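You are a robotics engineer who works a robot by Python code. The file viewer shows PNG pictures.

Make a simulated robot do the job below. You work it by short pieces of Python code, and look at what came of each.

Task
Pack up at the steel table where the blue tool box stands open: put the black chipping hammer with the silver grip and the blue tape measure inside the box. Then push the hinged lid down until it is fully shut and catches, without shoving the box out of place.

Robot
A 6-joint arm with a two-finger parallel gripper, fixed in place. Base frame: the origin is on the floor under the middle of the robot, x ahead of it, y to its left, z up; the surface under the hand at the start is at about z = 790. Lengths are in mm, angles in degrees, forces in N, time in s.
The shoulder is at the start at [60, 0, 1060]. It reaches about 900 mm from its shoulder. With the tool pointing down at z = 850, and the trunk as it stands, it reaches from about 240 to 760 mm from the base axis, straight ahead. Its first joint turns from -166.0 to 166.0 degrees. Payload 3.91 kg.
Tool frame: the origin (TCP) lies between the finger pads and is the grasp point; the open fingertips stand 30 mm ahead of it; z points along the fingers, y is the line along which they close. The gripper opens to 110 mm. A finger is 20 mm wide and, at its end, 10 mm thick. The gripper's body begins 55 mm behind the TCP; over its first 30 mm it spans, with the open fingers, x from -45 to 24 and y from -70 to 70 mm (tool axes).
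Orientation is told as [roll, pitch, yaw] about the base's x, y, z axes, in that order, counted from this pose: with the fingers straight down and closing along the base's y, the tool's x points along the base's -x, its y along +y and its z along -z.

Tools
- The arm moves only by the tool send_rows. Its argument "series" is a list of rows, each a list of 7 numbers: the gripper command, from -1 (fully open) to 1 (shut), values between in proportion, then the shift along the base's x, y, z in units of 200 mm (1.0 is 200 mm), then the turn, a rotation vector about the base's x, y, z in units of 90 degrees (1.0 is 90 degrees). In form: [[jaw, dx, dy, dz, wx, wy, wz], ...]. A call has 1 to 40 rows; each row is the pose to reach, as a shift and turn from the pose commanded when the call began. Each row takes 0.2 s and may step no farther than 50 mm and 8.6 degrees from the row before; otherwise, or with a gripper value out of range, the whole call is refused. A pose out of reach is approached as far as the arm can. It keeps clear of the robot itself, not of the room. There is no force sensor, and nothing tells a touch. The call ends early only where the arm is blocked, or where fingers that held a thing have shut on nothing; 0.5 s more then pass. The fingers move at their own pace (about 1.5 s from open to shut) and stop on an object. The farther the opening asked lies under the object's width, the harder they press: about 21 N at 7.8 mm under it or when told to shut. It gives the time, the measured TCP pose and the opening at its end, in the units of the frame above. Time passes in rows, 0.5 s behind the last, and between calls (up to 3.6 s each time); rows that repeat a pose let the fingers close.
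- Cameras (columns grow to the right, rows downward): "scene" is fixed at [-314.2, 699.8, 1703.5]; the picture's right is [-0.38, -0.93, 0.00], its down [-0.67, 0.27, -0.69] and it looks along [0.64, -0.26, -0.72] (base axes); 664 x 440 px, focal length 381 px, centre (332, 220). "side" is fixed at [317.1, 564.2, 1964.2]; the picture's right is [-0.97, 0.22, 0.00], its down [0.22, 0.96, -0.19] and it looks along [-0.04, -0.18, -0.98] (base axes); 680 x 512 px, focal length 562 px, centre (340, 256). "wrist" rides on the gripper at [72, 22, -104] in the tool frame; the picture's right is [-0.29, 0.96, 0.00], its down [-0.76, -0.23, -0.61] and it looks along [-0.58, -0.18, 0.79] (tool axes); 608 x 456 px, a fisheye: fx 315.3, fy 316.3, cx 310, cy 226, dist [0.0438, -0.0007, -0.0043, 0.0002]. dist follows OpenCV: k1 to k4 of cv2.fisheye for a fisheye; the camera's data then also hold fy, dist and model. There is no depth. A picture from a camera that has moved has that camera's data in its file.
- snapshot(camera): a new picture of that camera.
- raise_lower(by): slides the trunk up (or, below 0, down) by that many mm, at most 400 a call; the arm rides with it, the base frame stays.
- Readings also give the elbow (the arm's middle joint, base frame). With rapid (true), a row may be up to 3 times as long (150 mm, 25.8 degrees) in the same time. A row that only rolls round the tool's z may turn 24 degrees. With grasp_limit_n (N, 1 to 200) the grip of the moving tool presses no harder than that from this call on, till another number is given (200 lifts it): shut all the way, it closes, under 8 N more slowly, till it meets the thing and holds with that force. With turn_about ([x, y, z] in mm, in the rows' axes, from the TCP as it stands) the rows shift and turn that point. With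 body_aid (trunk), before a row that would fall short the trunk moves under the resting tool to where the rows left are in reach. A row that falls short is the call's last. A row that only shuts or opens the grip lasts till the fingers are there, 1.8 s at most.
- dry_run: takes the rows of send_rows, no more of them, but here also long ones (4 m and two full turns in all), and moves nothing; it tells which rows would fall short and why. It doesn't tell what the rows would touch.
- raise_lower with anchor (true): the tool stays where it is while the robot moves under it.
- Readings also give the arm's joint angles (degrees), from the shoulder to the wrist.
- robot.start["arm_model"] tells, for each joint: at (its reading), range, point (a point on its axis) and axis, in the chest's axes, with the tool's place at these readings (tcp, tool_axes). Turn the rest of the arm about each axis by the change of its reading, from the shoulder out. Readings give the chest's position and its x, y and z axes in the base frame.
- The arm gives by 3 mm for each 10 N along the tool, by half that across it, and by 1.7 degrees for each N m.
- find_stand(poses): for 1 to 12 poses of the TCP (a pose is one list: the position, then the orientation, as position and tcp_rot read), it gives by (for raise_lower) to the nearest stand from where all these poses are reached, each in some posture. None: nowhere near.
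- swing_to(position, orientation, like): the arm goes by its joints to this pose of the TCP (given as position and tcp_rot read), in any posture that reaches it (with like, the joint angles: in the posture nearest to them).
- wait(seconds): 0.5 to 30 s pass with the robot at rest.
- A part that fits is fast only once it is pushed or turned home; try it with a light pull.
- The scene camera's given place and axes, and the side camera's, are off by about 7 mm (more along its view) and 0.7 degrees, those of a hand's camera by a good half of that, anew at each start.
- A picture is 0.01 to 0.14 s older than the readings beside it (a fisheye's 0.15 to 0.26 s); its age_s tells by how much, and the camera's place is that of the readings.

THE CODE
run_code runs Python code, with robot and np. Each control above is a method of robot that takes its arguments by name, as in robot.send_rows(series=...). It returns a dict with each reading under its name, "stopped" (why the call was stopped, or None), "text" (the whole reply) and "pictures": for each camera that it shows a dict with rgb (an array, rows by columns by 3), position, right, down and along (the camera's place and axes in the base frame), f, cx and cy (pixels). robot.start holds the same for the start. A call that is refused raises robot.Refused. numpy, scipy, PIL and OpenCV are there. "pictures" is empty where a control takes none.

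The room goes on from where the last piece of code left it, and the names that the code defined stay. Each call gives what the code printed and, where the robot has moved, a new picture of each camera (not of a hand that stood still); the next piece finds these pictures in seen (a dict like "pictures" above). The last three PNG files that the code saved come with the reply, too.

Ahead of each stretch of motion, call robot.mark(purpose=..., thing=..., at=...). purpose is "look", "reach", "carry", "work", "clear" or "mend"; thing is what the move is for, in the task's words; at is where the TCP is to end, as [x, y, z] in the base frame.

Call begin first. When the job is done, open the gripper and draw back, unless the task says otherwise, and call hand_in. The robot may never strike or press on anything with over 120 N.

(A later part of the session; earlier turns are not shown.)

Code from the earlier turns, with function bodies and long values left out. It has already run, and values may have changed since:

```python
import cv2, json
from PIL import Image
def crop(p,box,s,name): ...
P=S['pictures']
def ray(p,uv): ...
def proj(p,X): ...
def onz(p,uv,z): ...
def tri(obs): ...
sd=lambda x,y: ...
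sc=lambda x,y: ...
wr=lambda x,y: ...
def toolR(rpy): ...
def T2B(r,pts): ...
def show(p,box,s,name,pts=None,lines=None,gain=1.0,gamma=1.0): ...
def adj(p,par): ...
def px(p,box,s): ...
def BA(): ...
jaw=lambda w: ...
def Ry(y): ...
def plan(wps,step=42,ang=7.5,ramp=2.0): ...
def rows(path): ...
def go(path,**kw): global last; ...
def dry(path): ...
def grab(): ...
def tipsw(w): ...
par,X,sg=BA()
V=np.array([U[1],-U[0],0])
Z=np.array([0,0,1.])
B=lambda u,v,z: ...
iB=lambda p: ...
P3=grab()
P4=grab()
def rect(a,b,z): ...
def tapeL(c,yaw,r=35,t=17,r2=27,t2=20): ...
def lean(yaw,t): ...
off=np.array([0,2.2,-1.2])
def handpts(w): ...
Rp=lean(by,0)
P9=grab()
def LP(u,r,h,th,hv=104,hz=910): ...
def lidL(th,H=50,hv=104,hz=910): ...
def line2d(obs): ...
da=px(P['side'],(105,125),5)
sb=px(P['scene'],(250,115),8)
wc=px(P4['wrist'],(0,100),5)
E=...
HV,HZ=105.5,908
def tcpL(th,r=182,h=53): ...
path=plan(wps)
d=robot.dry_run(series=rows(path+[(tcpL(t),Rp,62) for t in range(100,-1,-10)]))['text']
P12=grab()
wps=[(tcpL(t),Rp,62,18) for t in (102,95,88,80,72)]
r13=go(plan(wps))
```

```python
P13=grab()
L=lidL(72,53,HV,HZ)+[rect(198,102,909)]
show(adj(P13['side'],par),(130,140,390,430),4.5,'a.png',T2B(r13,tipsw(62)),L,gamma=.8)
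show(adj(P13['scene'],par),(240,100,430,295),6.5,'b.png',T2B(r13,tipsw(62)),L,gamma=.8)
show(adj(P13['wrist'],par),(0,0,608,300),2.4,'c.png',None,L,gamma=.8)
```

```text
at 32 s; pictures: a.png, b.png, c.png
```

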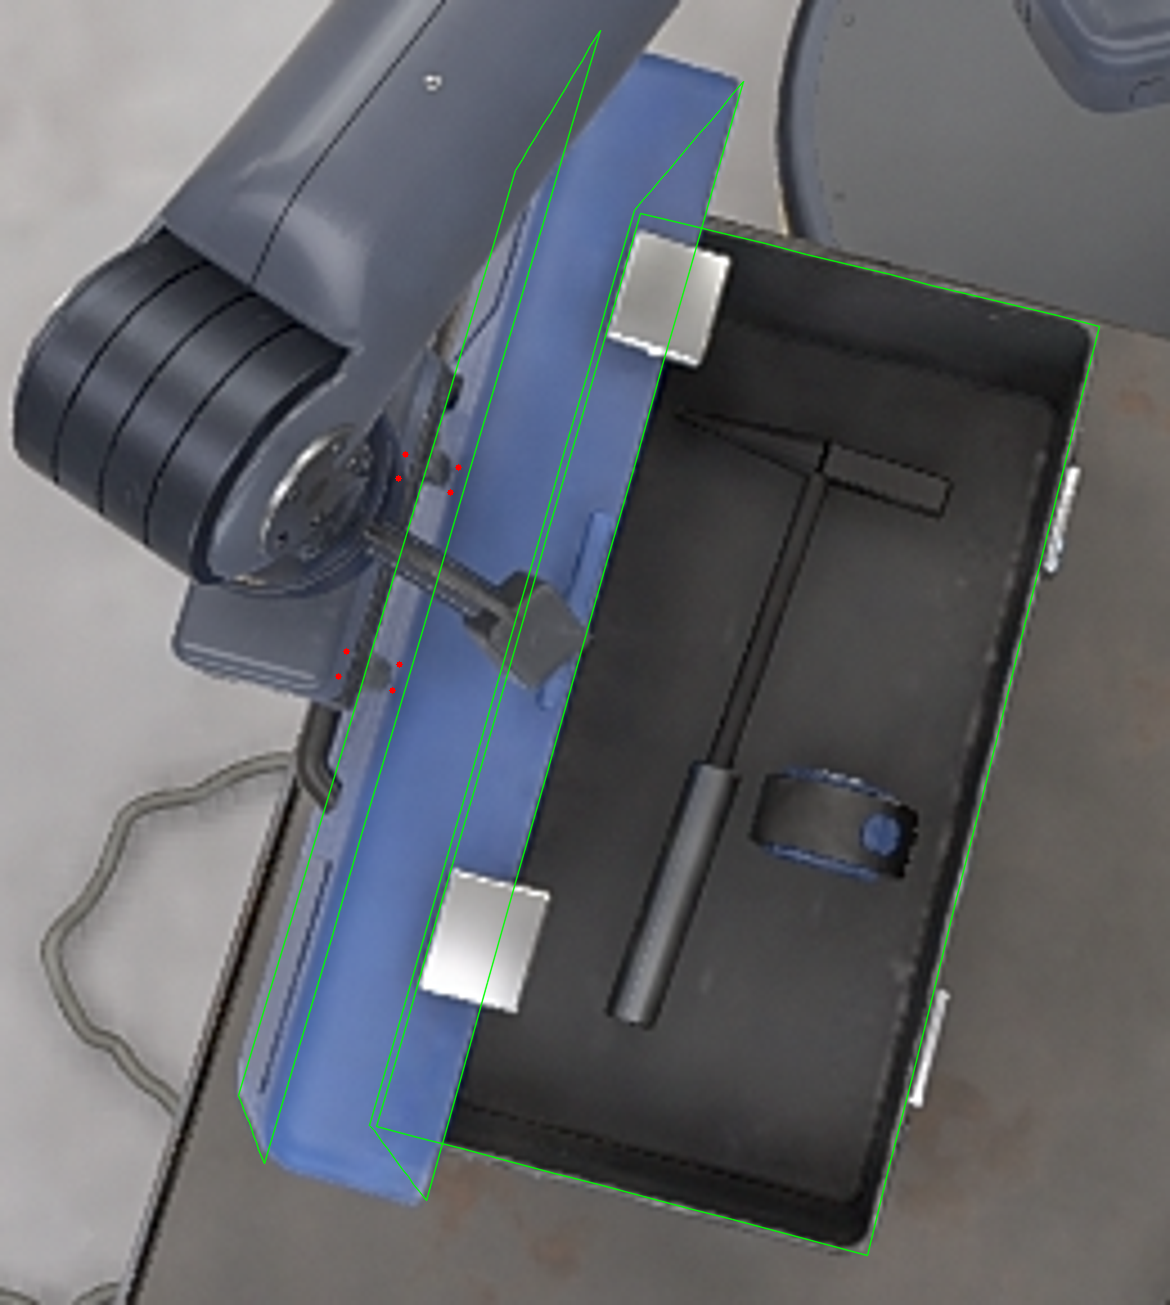

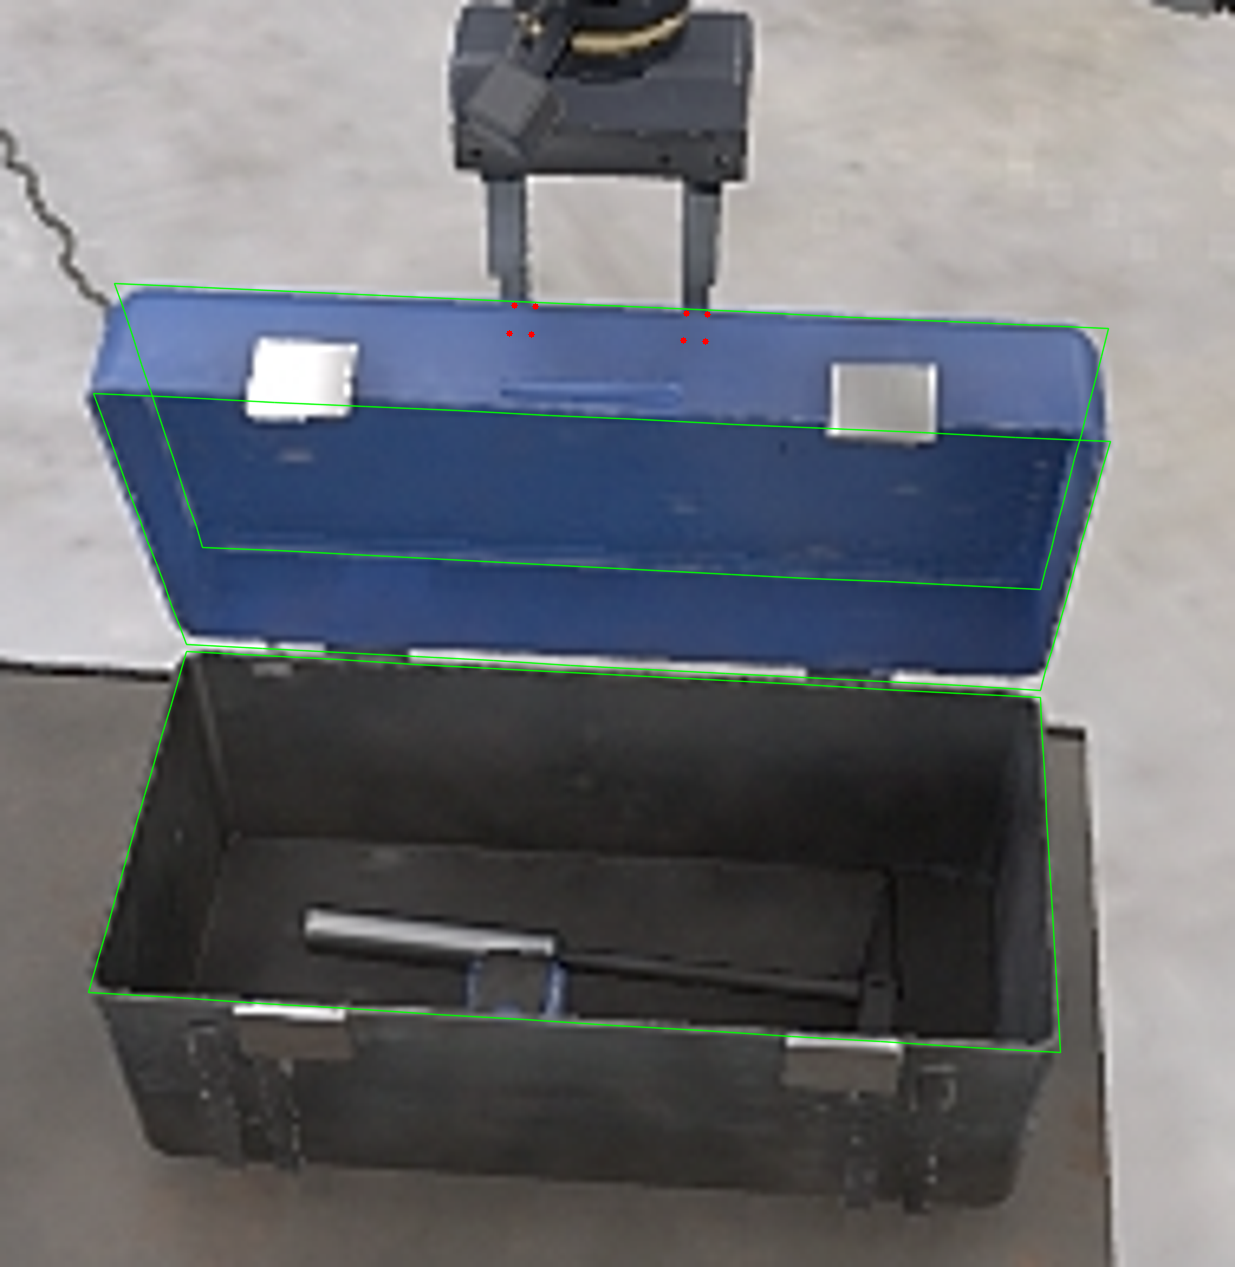

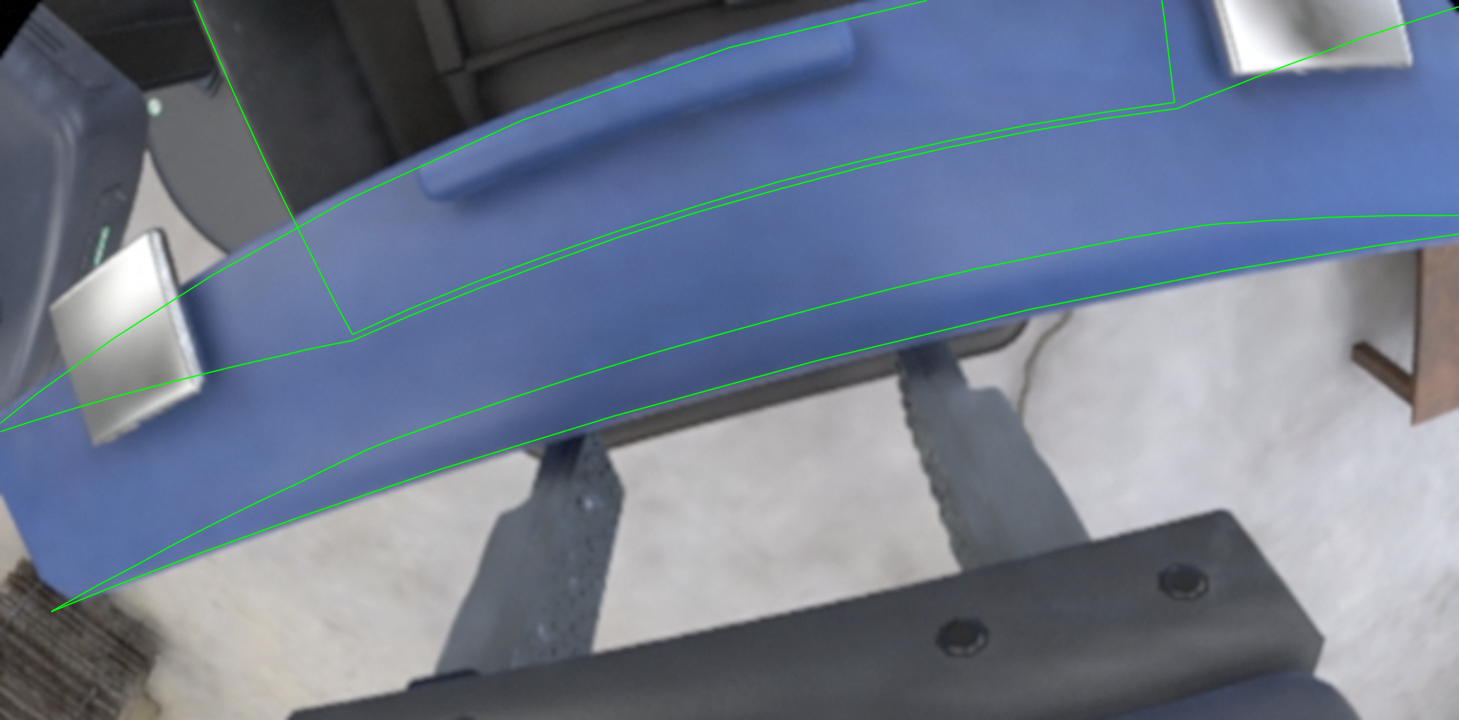

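```python
wps=[(tcpL(t,182,54),Rp,62,22) for t in (64,56,48,40,32,24,16,7)]
r14=go(plan(wps))
```

```text
time_s: 34.9
position: [308.7, 452.5, 1012.7]
tcp_rot: [0.0, 0.1, -26.9]
grip_width: 62.0
joint angles: [-61.1, 39.5, 0.0, 70.0, 0.1, 70.4, 88.0]
elbow: [161.7, 183.8, 1359.4]
joints allow a turn about the tool's z of: [80.0, -260.0]
trunk travel left (down, up): [-500.0, 90.0]
chest position: [0.1, 1.0, 1058.5]
chest axes: [[1.0, 0.0, -0.0003], [0.0, 1.0, -0.0015], [0.0003, 0.0015, 1.0]]
stopped None cmd [ 308.9  456.3 1012.6] [  0.    0.  -27.1]
at 35 s; pictures: scene, wrist, side
```

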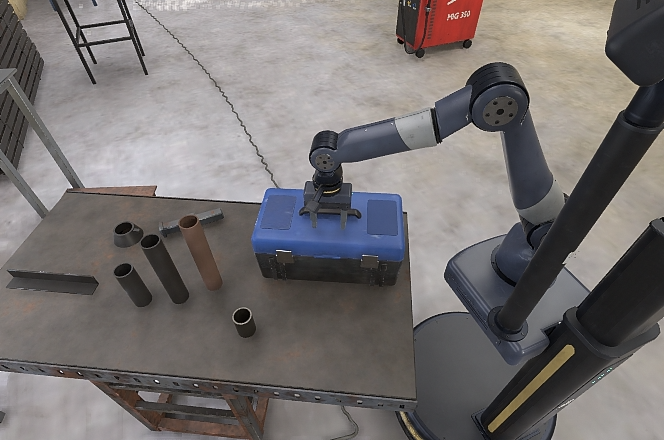

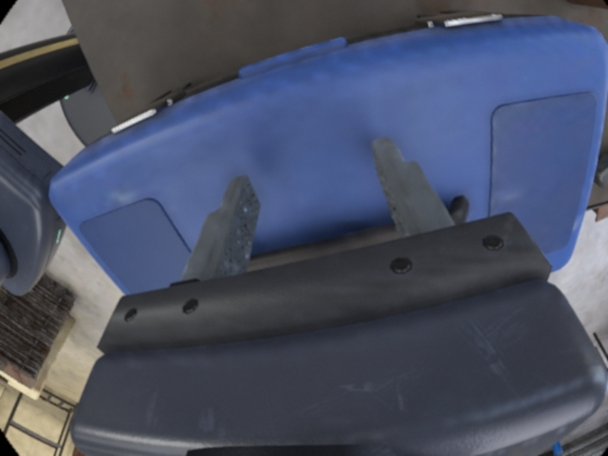

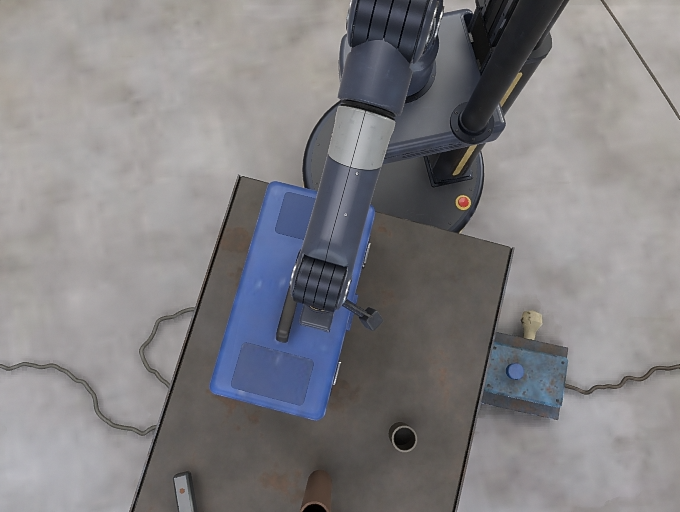

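```python
P14=grab()
def toLid(vz,th):
    t=np.radians(th); a=vz[0]-HV;b=vz[1]-HZ
    return -a*np.cos(t)+b*np.sin(t), a*np.sin(t)+b*np.cos(t)
le=toLid((150.6,1123.1),105);lb=toLid((182.2,1114.8),105);print(le,lb,toLid((161.3,1109.9),105))
def latchL(th): return [[LP(u,*q,th,HV,HZ) for u,q in[(a,le),(b,le),(b,lb),(a,lb),(a,le)]] for a,b in((-131,-93),(93,133))]
show(adj(P14['scene'],par),(240,170,420,295),8,'a.png',T2B(r14,tipsw(62)),latchL(0),gamma=.7)
show(adj(P14['scene'],par),(240,170,420,295),8,'b.png',gamma=.7)
show(adj(P14['wrist'],par),(0,0,608,300),2.4,'c.png',None,lidL(0,53,HV,HZ)+latchL(0),gamma=.8)
```

```text
(np.float64(219.44338416890218), np.float64(-12.108721835915233)) (np.float64(219.60488163594263), np.float64(20.562732349170233)) (np.float64(209.46252704448364), np.float64(1.6430959007310406))
at 35 s; pictures: a.png, b.png, c.png
```

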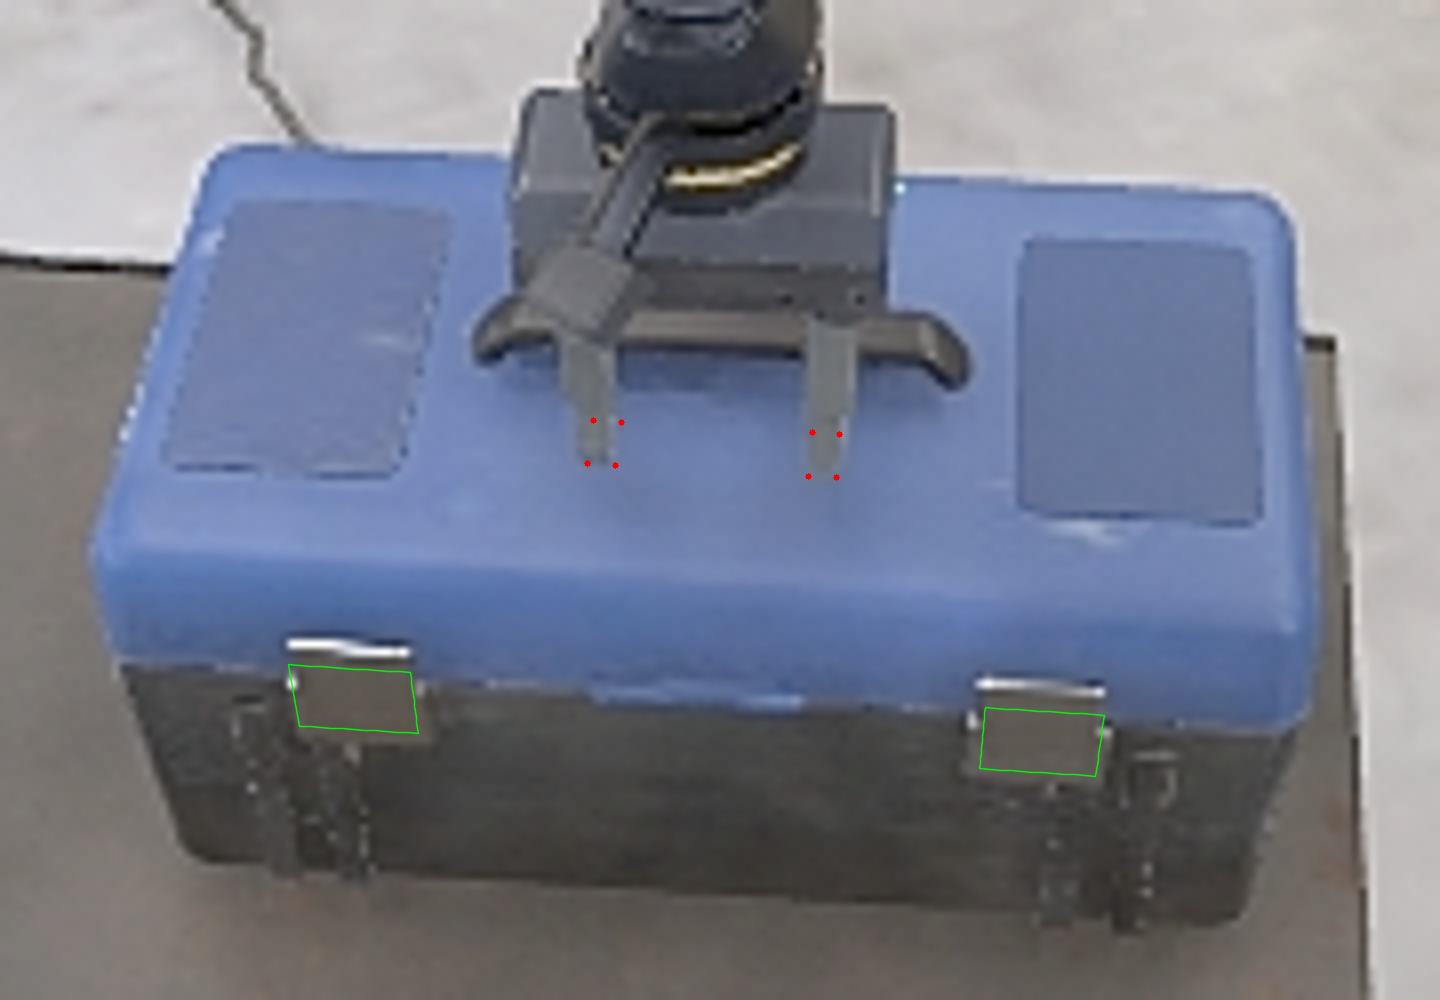

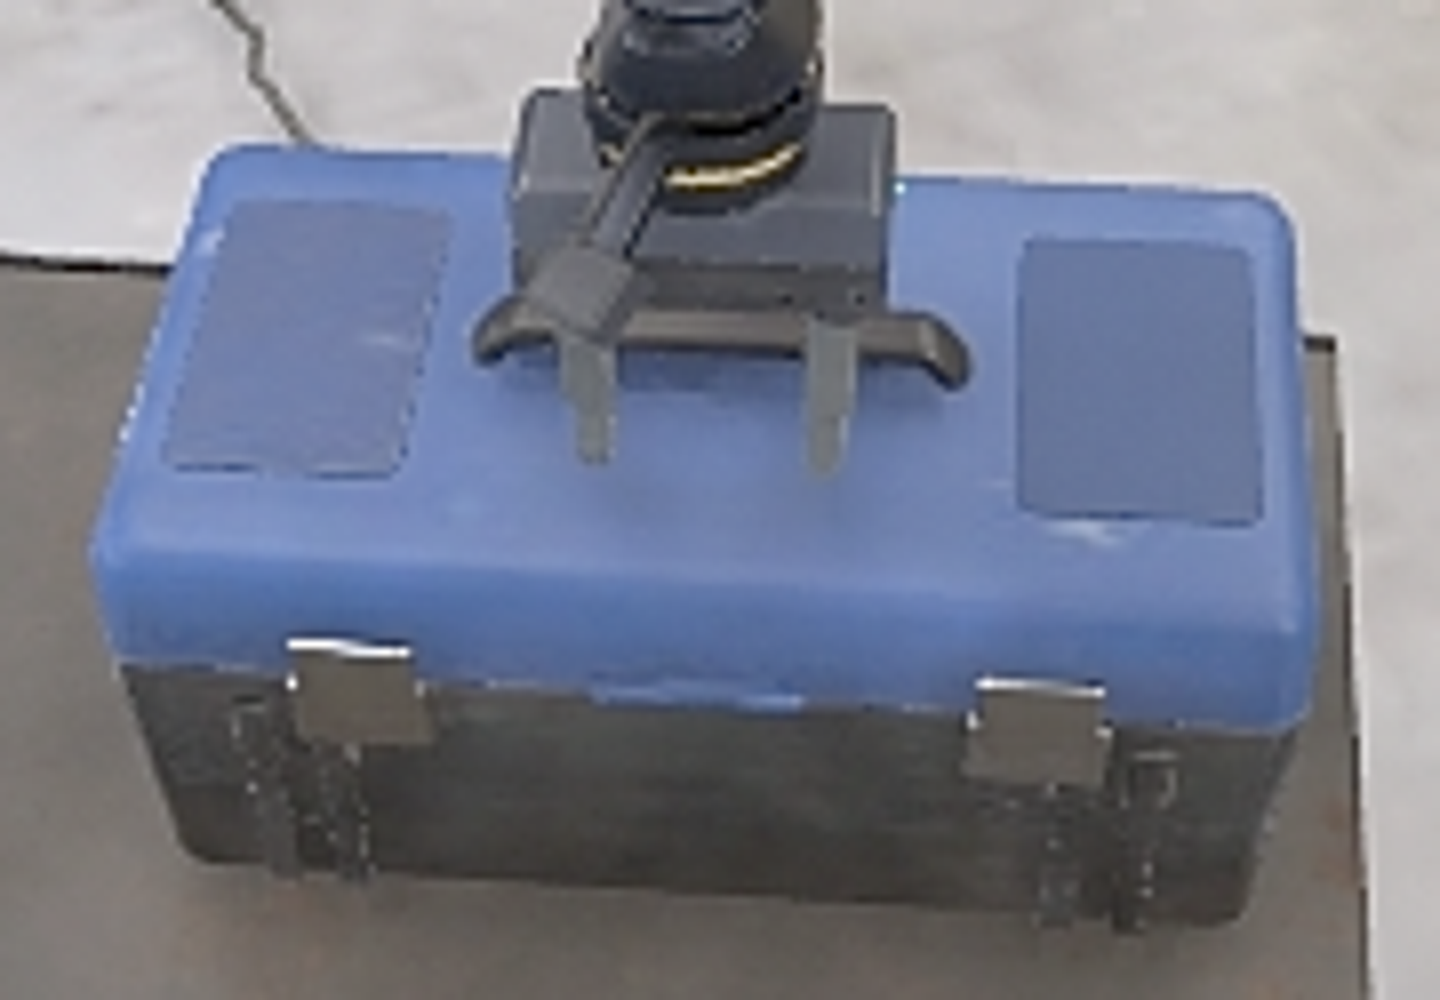

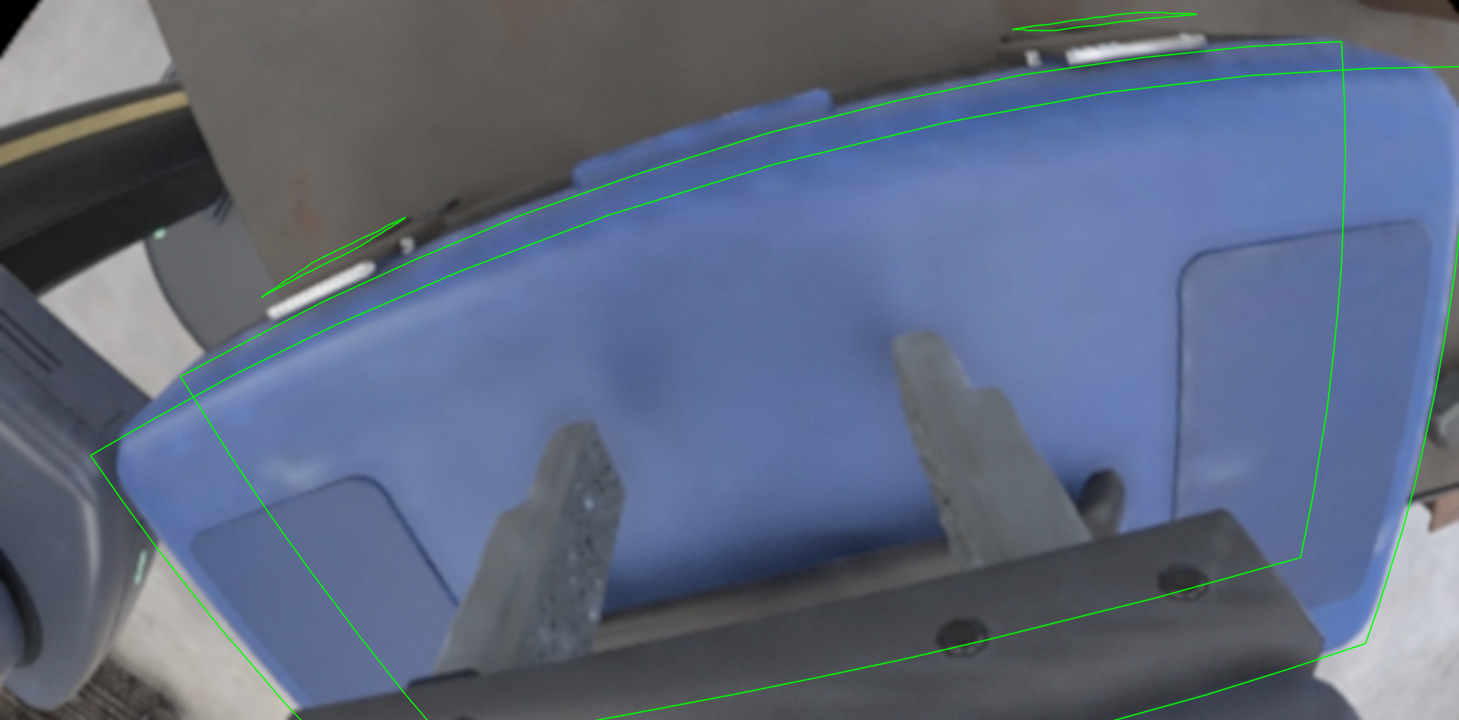

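```python
sa=px(P14['scene'],(240,170),8); wa=px(P14['wrist'],(0,0),2.4)
for k,o in {'spotL':[sa(385,340),wa(1230,471)],'spotR':[sa(1093,533),wa(290,470)],'panelL fi':[sa(400,479),wa(1181,256)],'panelR fi':[sa(1018,513),wa(372,471)],'panelL fo':[sa(160,467),wa(1428,217)],'panelR fo':[sa(1265,524),wa(186,534)],
 'latchL in':[sa(410,652),wa(1068,56)],'latchR in':[sa(977,684),wa(372,267)],'keepL':[sa(421,689),wa(1033,58)],'keepR':[sa(972,722),wa(406,245)],'lipL':[sa(592,692),wa(828,93)],'lipR':[sa(802,702),wa(575,168)]}.items():
    x,e=tri([(adj(p,par),uv) for p,uv in o]); print(k,iB(x),e)
print(iB(r14['position']))
```

```text
spotL [115.   -5.6 970.9] [0.3 0.3]
spotR [-123.9  -71.8  966. ] [1.5 1.5]
panelL fi [100.9 -65.3 967.6] [0.4 0.4]
panelR fi [-100.1  -63.7  965.2] [0.9 0.9]
panelL fo [180.7 -63.8 964.7] [0. 0.]
panelR fo [-178.8  -64.1  964.8] [2.5 2.5]
latchL in [  94.  -107.6  931. ] [0.3 0.3]
latchR in [ -90.2 -107.8  932.3] [0. 0.]
keepL [  92.3 -106.3  910.1] [0.3 0.3]
keepR [ -89.4 -107.1  911.1] [0.4 0.4]
lipL [  35.2 -109.   917.4] [0.6 0.6]
lipR [ -32.9 -109.5  918.5] [1.4 1.4]
[  -1.5  -58.  1012.7]
at 35 s; pictures: none, as the robot has not moved
```

```python
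pp=lambda z:B(0,-66,z)+np.array([0,2.2,0])
r15=go([(B(0,-62,1006)+np.array([0,2.2,0]),Rp,62),(pp(999),Rp,62),(pp(994),Rp,62),(pp(990),Rp,62),(pp(986),Rp,62),(pp(983),Rp,62)])
```

```text
time_s: 36.3
position: [302.1, 457.6, 999.3]
tcp_rot: [0.0, 0.0, -26.9]
grip_width: 62.0
joint angles: [-62.1, 41.0, 0.0, 70.3, 0.0, 68.7, 89.0]
elbow: [160.3, 191.2, 1354.4]
joints allow a turn about the tool's z of: [80.0, -260.0]
trunk travel left (down, up): [-500.0, 90.0]
chest position: [-0.6, -0.1, 1059.5]
chest axes: [[1.0, -0.0001, 0.0006], [0.0001, 1.0, 0.0001], [-0.0006, -0.0001, 1.0]]
stopped None cmd [302.3 459.7 983. ] [  0.    0.  -27.1]
at 36 s; pictures: scene, wrist, side
```

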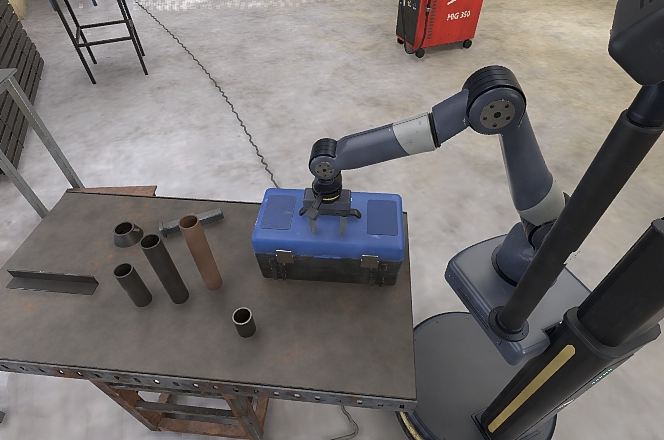

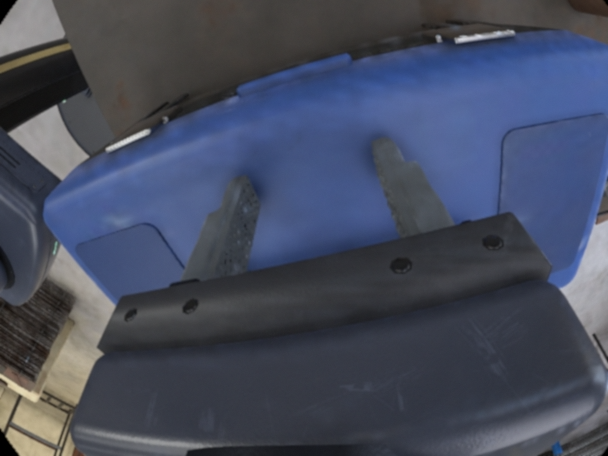

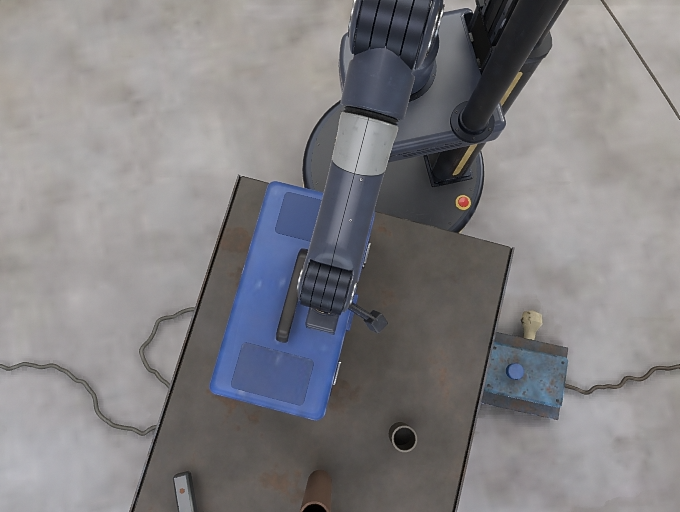

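```python
P15=grab()
def avg(cam,n=6):
    ps=[robot.snapshot(camera=cam)['pictures'][cam] for _ in range(n)]
    p=dict(ps[0]);p['rgb']=np.mean([q['rgb'].astype(float) for q in ps],0);p['name']=cam;return p
def shift(a,b,box):
    g=lambda p:cv2.cvtColor(p['rgb'].astype(np.float32),cv2.COLOR_RGB2GRAY)
    x0,y0,x1,y1=box; M=np.array([[1,0,x0],[0,1,y0]],np.float32)
    c,M=cv2.findTransformECC(g(a)[y0:y1,x0:x1].copy(),g(b),M,cv2.MOTION_TRANSLATION,(3,100,1e-6),None,1)
    return np.round(M[:,2]-[x0,y0],2).tolist(),round(c,3)
for n,bx in {'latchL':(274,246,294,254),'latchR':(360,251,380,259),'panelR':(364,225,402,240),'box low':(256,266,292,284),'box lowR':(364,272,400,290)}.items(): print(n,shift(P14['scene'],P15['scene'],bx))
show(adj(P15['scene'],par),(240,170,420,295),8,'b.png',gamma=.7)
show(adj(P15['wrist'],par),(0,0,608,300),2.4,'c.png',gamma=.8)
```

```text
latchL ([0.14, -0.04], 0.99)
latchR ([-0.05, -0.05], 0.989)
panelR ([-0.01, 0.01], 0.994)
box low ([-0.02, 0.02], 0.998)
box lowR ([-0.0, 0.03], 0.997)
at 36 s; pictures: b.png, c.png
```

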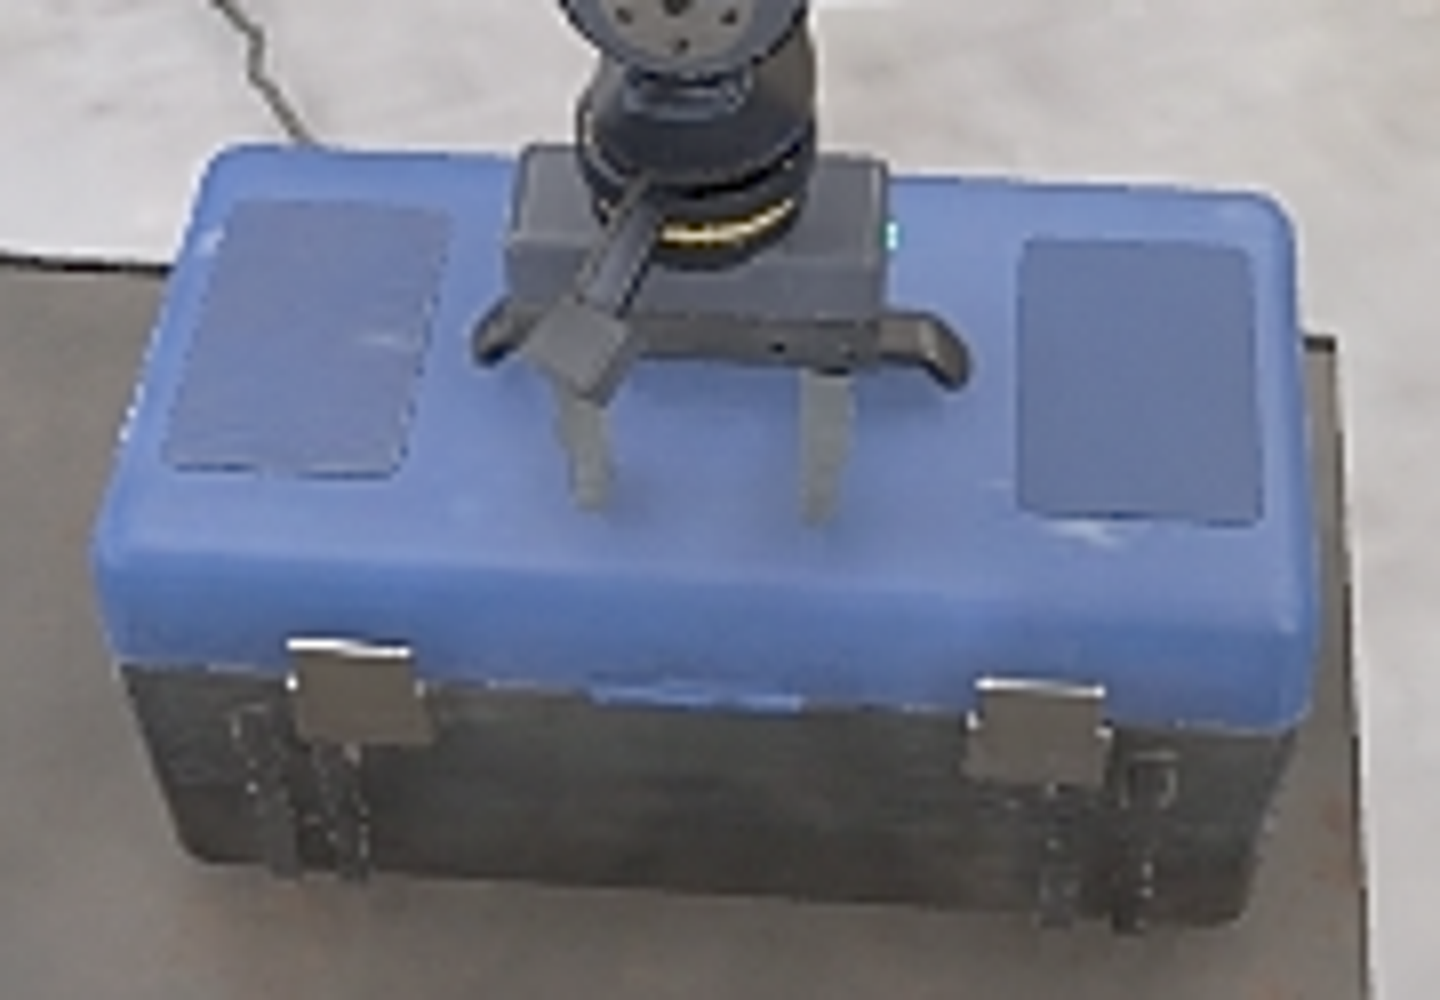

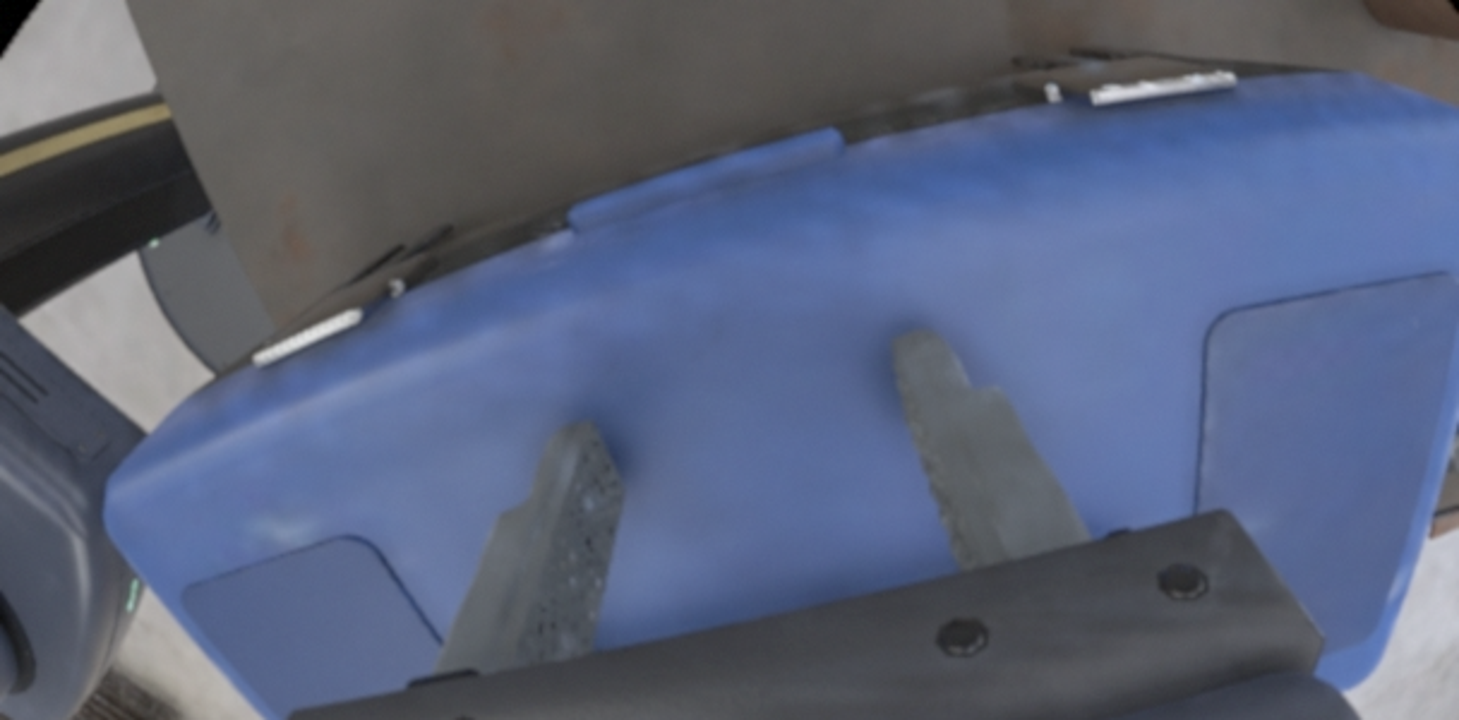

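```python
from scipy.ndimage import map_coordinates
def samp(p,Xs):
    q=proj(adj(p,par),Xs.reshape(-1,3))
    return np.stack([map_coordinates(p['rgb'][...,c].astype(float),[q[:,1],q[:,0]],order=1) for c in range(3)],-1).reshape(Xs.shape)
def grid(us,vz): return np.array([[B(u,v,z) for u in us] for v,z in vz])
zs=np.arange(940,880,-1.)
for us in (np.arange(-85,-42,.5),np.arange(42,85,.5),np.arange(142,180,.5)):
    G=grid(us,[(-102,z) for z in zs])
    o=np.mean([samp(q['scene'],G).mean(1) for q in(P,P12,P13)],0); c=np.mean([samp(q['scene'],G).mean(1) for q in(P14,P15)],0)
    print('u',us[0])
    for z,a,b in list(zip(zs,o,c))[16:42]: print(z,a.round(),b.round())
us=np.arange(215,-215,-.33); zz=np.arange(980,860,-.33); G=grid(us,[(-102,z) for z in zz])
im=np.concatenate([np.mean([samp(q['scene'],G) for q in Q],0) for Q in((P,P12,P13),(P14,P15))])
Image.fromarray((255*(im/255)**.7).astype(np.uint8)).save('a.png')
show(adj(P14['side'],par),(195,165,395,430),5,'b.png',gamma=.8)
```

```text
u -85.0
924.0 [41. 40. 38.] [ 51.  67. 109.]
923.0 [42. 40. 38.] [ 51.  67. 108.]
922.0 [42. 40. 38.] [ 51.  66. 107.]
921.0 [42. 40. 38.] [ 51.  66. 106.]
920.0 [41. 39. 38.] [ 51.  66. 105.]
919.0 [41. 39. 37.] [ 52.  66. 104.]
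918.0 [40. 38. 37.] [ 52.  65. 102.]
917.0 [39. 37. 36.] [ 52.  65. 101.]
916.0 [38. 36. 35.] [53. 65. 99.]
915.0 [39. 37. 36.] [54. 65. 97.]
914.0 [43. 42. 40.] [56. 66. 96.]
913.0 [52. 50. 49.] [57. 66. 94.]
912.0 [63. 61. 60.] [57. 66. 90.]
911.0 [74. 72. 71.] [57. 64. 85.]
910.0 [80. 79. 78.] [54. 60. 79.]
909.0 [80. 79. 78.] [51. 56. 71.]
908.0 [74. 73. 72.] [48. 52. 65.]
907.0 [65. 64. 63.] [46. 49. 59.]
906.0 [56. 55. 55.] [44. 46. 53.]
905.0 [49. 48. 48.] [42. 44. 49.]
904.0 [45. 45. 44.] [41. 43. 46.]
903.0 [44. 43. 43.] [41. 42. 44.]
902.0 [43. 43. 43.] [41. 42. 43.]
901.0 [43. 43. 43.] [41. 42. 42.]
900.0 [43. 43. 43.] [41. 42. 42.]
899.0 [43. 43. 43.] [41. 42. 41.]
u 42.0
924.0 [49. 47. 47.] [ 52.  69. 115.]
923.0 [49. 47. 47.] [ 52.  69. 114.]
922.0 [49. 47. 47.] [ 52.  69. 113.]
921.0 [49. 47. 47.] [ 52.  68. 112.]
920.0 [49. 47. 47.] [ 53.  68. 111.]
919.0 [49. 47. 46.] [ 53.  68. 110.]
918.0 [48. 46. 46.] [ 54.  68. 109.]
917.0 [47. 46. 45.] [ 54.  68. 108.]
916.0 [46. 44. 44.] [ 55.  68. 106.]
915.0 [45. 44. 43.] [ 55.  68. 105.]
914.0 [48. 46. 45.] [ 57.  68. 103.]
913.0 [56. 54. 53.] [ 59.  70. 102.]
912.0 [69. 67. 66.] [ 61.  70. 100.]
911.0 [84. 82. 81.] [62. 71. 98.]
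910.0 [97. 95. 94.] [63. 70. 93.]
909.0 [101. 100.  99.] [61. 67. 87.]
908.0 [97. 96. 95.] [59. 64. 80.]
907.0 [87. 85. 84.] [58. 61. 74.]
906.0 [74. 72. 72.] [56. 57. 68.]
905.0 [63. 61. 61.] [54. 55. 63.]
904.0 [56. 55. 54.] [53. 53. 58.]
903.0 [53. 51. 51.] [51. 50. 54.]
902.0 [52. 50. 50.] [50. 49. 51.]
901.0 [52. 50. 49.] [50. 48. 50.]
900.0 [51. 50. 49.] [50. 48. 49.]
899.0 [52. 50. 50.] [50. 49. 49.]
u 142.0
924.0 [25. 24. 24.] [ 47.  65. 107.]
923.0 [25. 24. 24.] [ 47.  64. 106.]
922.0 [25. 24. 24.] [ 47.  63. 105.]
921.0 [25. 25. 24.] [ 47.  63. 104.]
920.0 [25. 24. 24.] [ 47.  63. 103.]
919.0 [25. 24. 23.] [ 47.  62. 102.]
918.0 [25. 24. 23.] [ 47.  62. 101.]
917.0 [24. 23. 22.] [ 48.  62. 100.]
916.0 [23. 21. 21.] [49. 63. 99.]
915.0 [21. 20. 19.] [50. 63. 98.]
914.0 [21. 19. 19.] [52. 64. 97.]
913.0 [24. 23. 22.] [54. 66. 97.]
912.0 [32. 31. 30.] [57. 67. 96.]
911.0 [47. 46. 45.] [58. 67. 94.]
910.0 [64. 62. 62.] [59. 67. 90.]
909.0 [77. 76. 75.] [58. 65. 85.]
908.0 [85. 84. 83.] [56. 61. 78.]
907.0 [83. 82. 81.] [54. 58. 72.]
906.0 [76. 75. 74.] [52. 55. 66.]
905.0 [67. 66. 66.] [49. 51. 60.]
904.0 [59. 58. 58.] [47. 49. 56.]
903.0 [53. 52. 52.] [46. 46. 52.]
902.0 [50. 49. 50.] [45. 45. 48.]
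901.0 [49. 48. 49.] [44. 44. 46.]
900.0 [49. 48. 48.] [44. 44. 45.]
899.0 [49. 49. 49.] [45. 44. 45.]
at 36 s; pictures: a.png, b.png
```

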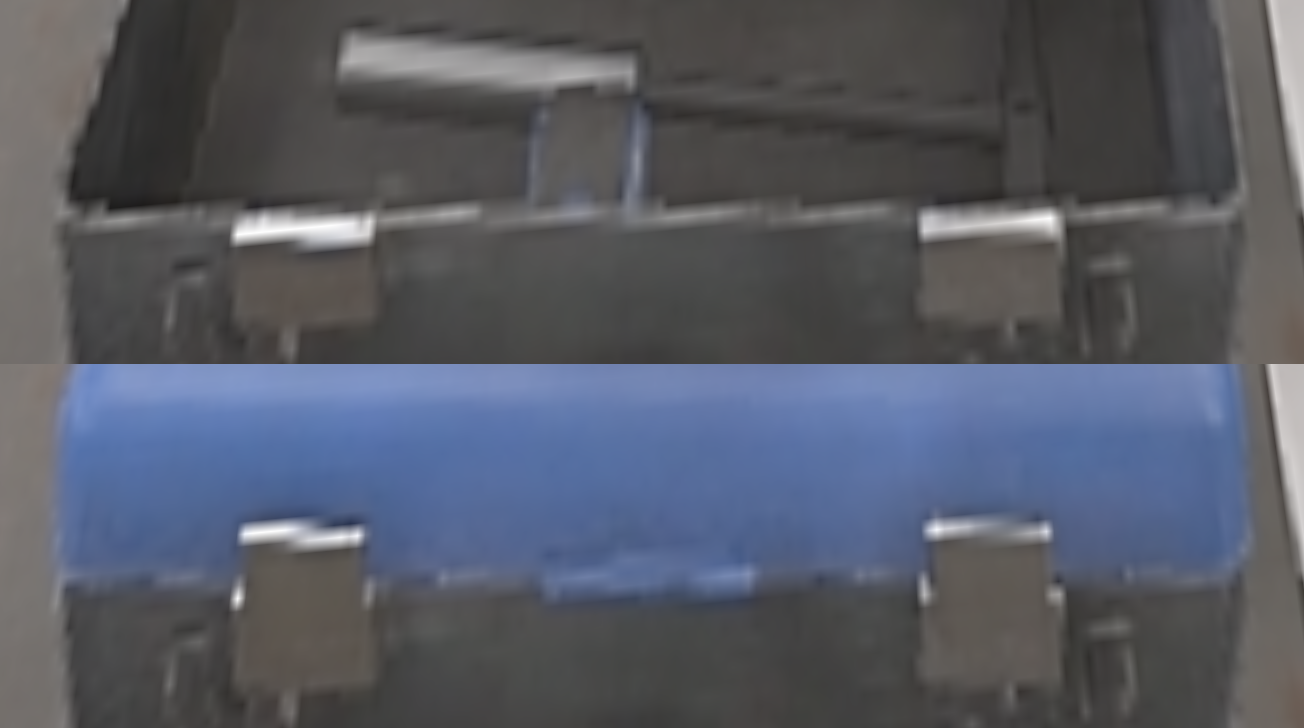

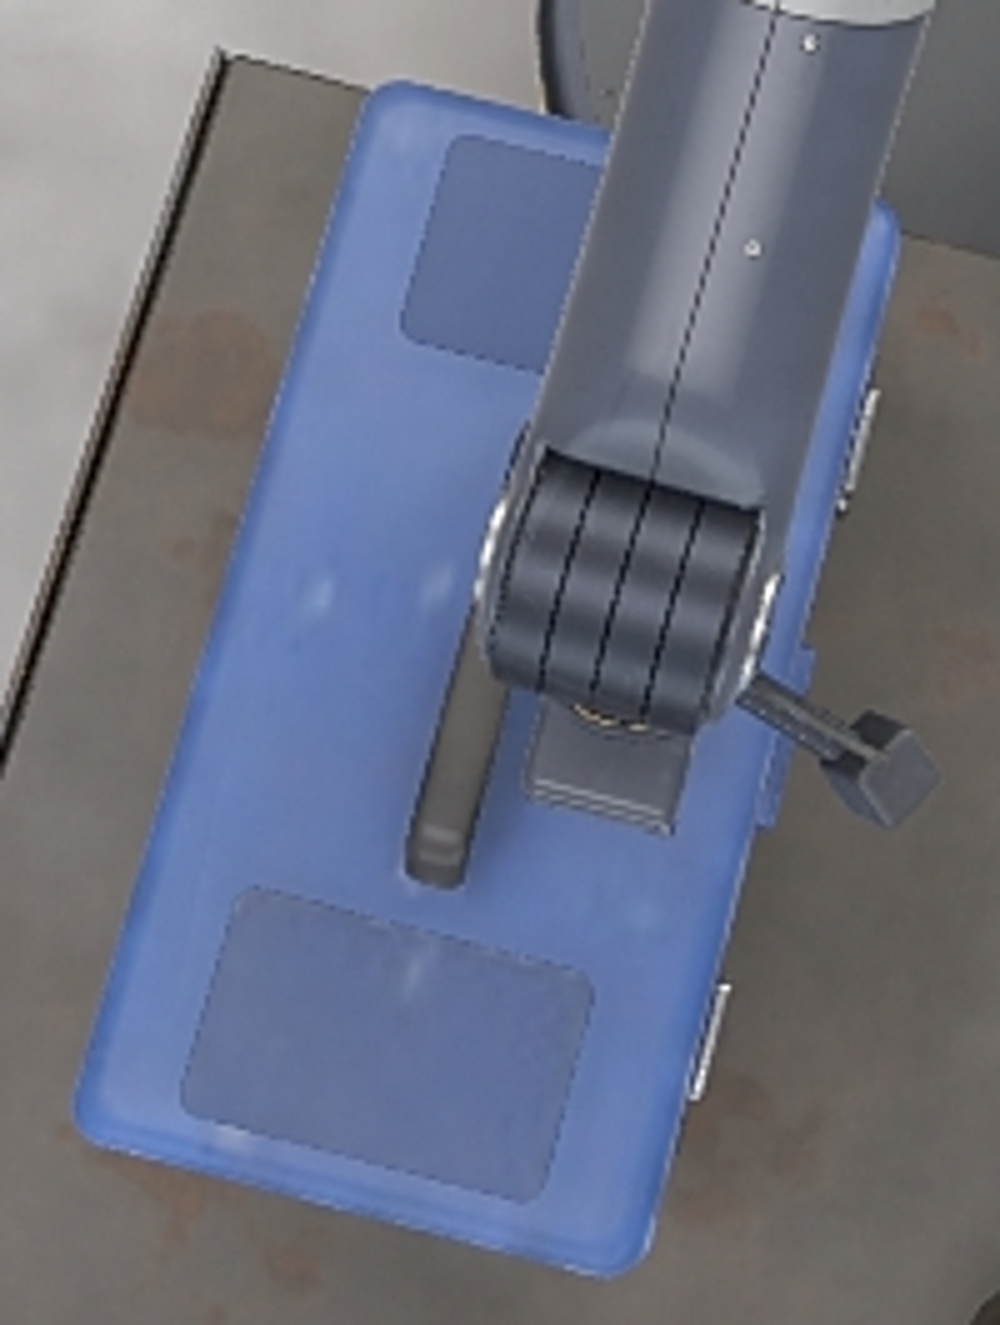

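```python
w13=px(P13['wrist'],(0,0),2.4); d13=px(P13['side'],(130,140),4.5); s13=px(P13['scene'],(240,100),6.5)
# profiles across the lid's front wall (lid at ~72 deg), seen nearly square-on by the side camera
hs=np.arange(-20,30,1.)
for cam in ('side','scene','wrist'):
  for us,r in ((np.arange(45,85,.5),208.5),(np.arange(-85,-45,.5),208.5),(np.arange(97,125,.5),215.5),(np.arange(-125,-97,.5),215.5)):
    G=np.array([[LP(u,r,h,72,HV,HZ) for u in us] for h in hs]); a=samp(P13[cam],G).mean(1).mean(1); g_=np.gradient(a)
    def pk(s):
        i=np.argmax(s*g_[1:-1])+1; y=s*g_[i-1:i+2]; return round(hs[i]+.5*(y[0]-y[2])/(y[0]-2*y[1]+y[2]+1e-9),1),round(g_[i],1)
    print(cam,us[0],r,pk(1),pk(-1))
show(adj(P9['wrist'],par),(400,0,608,60),7,'a.png',gamma=.7)
show(adj(P3['wrist'],par),(30,120,160,260),8,'b.png',gamma=.7)
show(adj(P15['wrist'],par),(330,0,590,90),6,'c.png',gamma=.7)
```

```text
side 45.0 208.5 (np.float64(0.2), np.float64(32.7)) (np.float64(-2.8), np.float64(-3.8))
side -85.0 208.5 (np.float64(-0.0), np.float64(35.0)) (np.float64(-3.3), np.float64(-3.3))
side 97.0 215.5 (np.float64(-10.5), np.float64(37.9)) (np.float64(22.0), np.float64(-54.5))
side -125.0 215.5 (np.float64(-11.6), np.float64(57.0)) (np.float64(22.4), np.float64(-40.8))
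scene 45.0 208.5 (np.float64(2.1), np.float64(12.4)) (np.float64(-4.2), np.float64(-1.4))
scene -85.0 208.5 (np.float64(1.4), np.float64(9.6)) (np.float64(-3.0), np.float64(-1.4))
scene 97.0 215.5 (np.float64(-11.2), np.float64(48.7)) (np.float64(22.5), np.float64(-37.2))
scene -125.0 215.5 (np.float64(-8.9), np.float64(22.3)) (np.float64(25.2), np.float64(-19.3))
wrist 45.0 208.5 (np.float64(4.7), np.float64(20.5)) (np.float64(19.0), np.float64(-0.6))
wrist -85.0 208.5 (np.float64(-1.2), np.float64(25.3)) (np.float64(24.1), np.float64(-1.3))
wrist 97.0 215.5 (np.float64(9.5), np.float64(75.0)) (np.float64(21.3), np.float64(-59.2))
wrist -125.0 215.5 (np.float64(-12.8), np.float64(60.4)) (np.float64(21.2), np.float64(-49.3))
at 36 s; pictures: a.png, b.png, c.png
```

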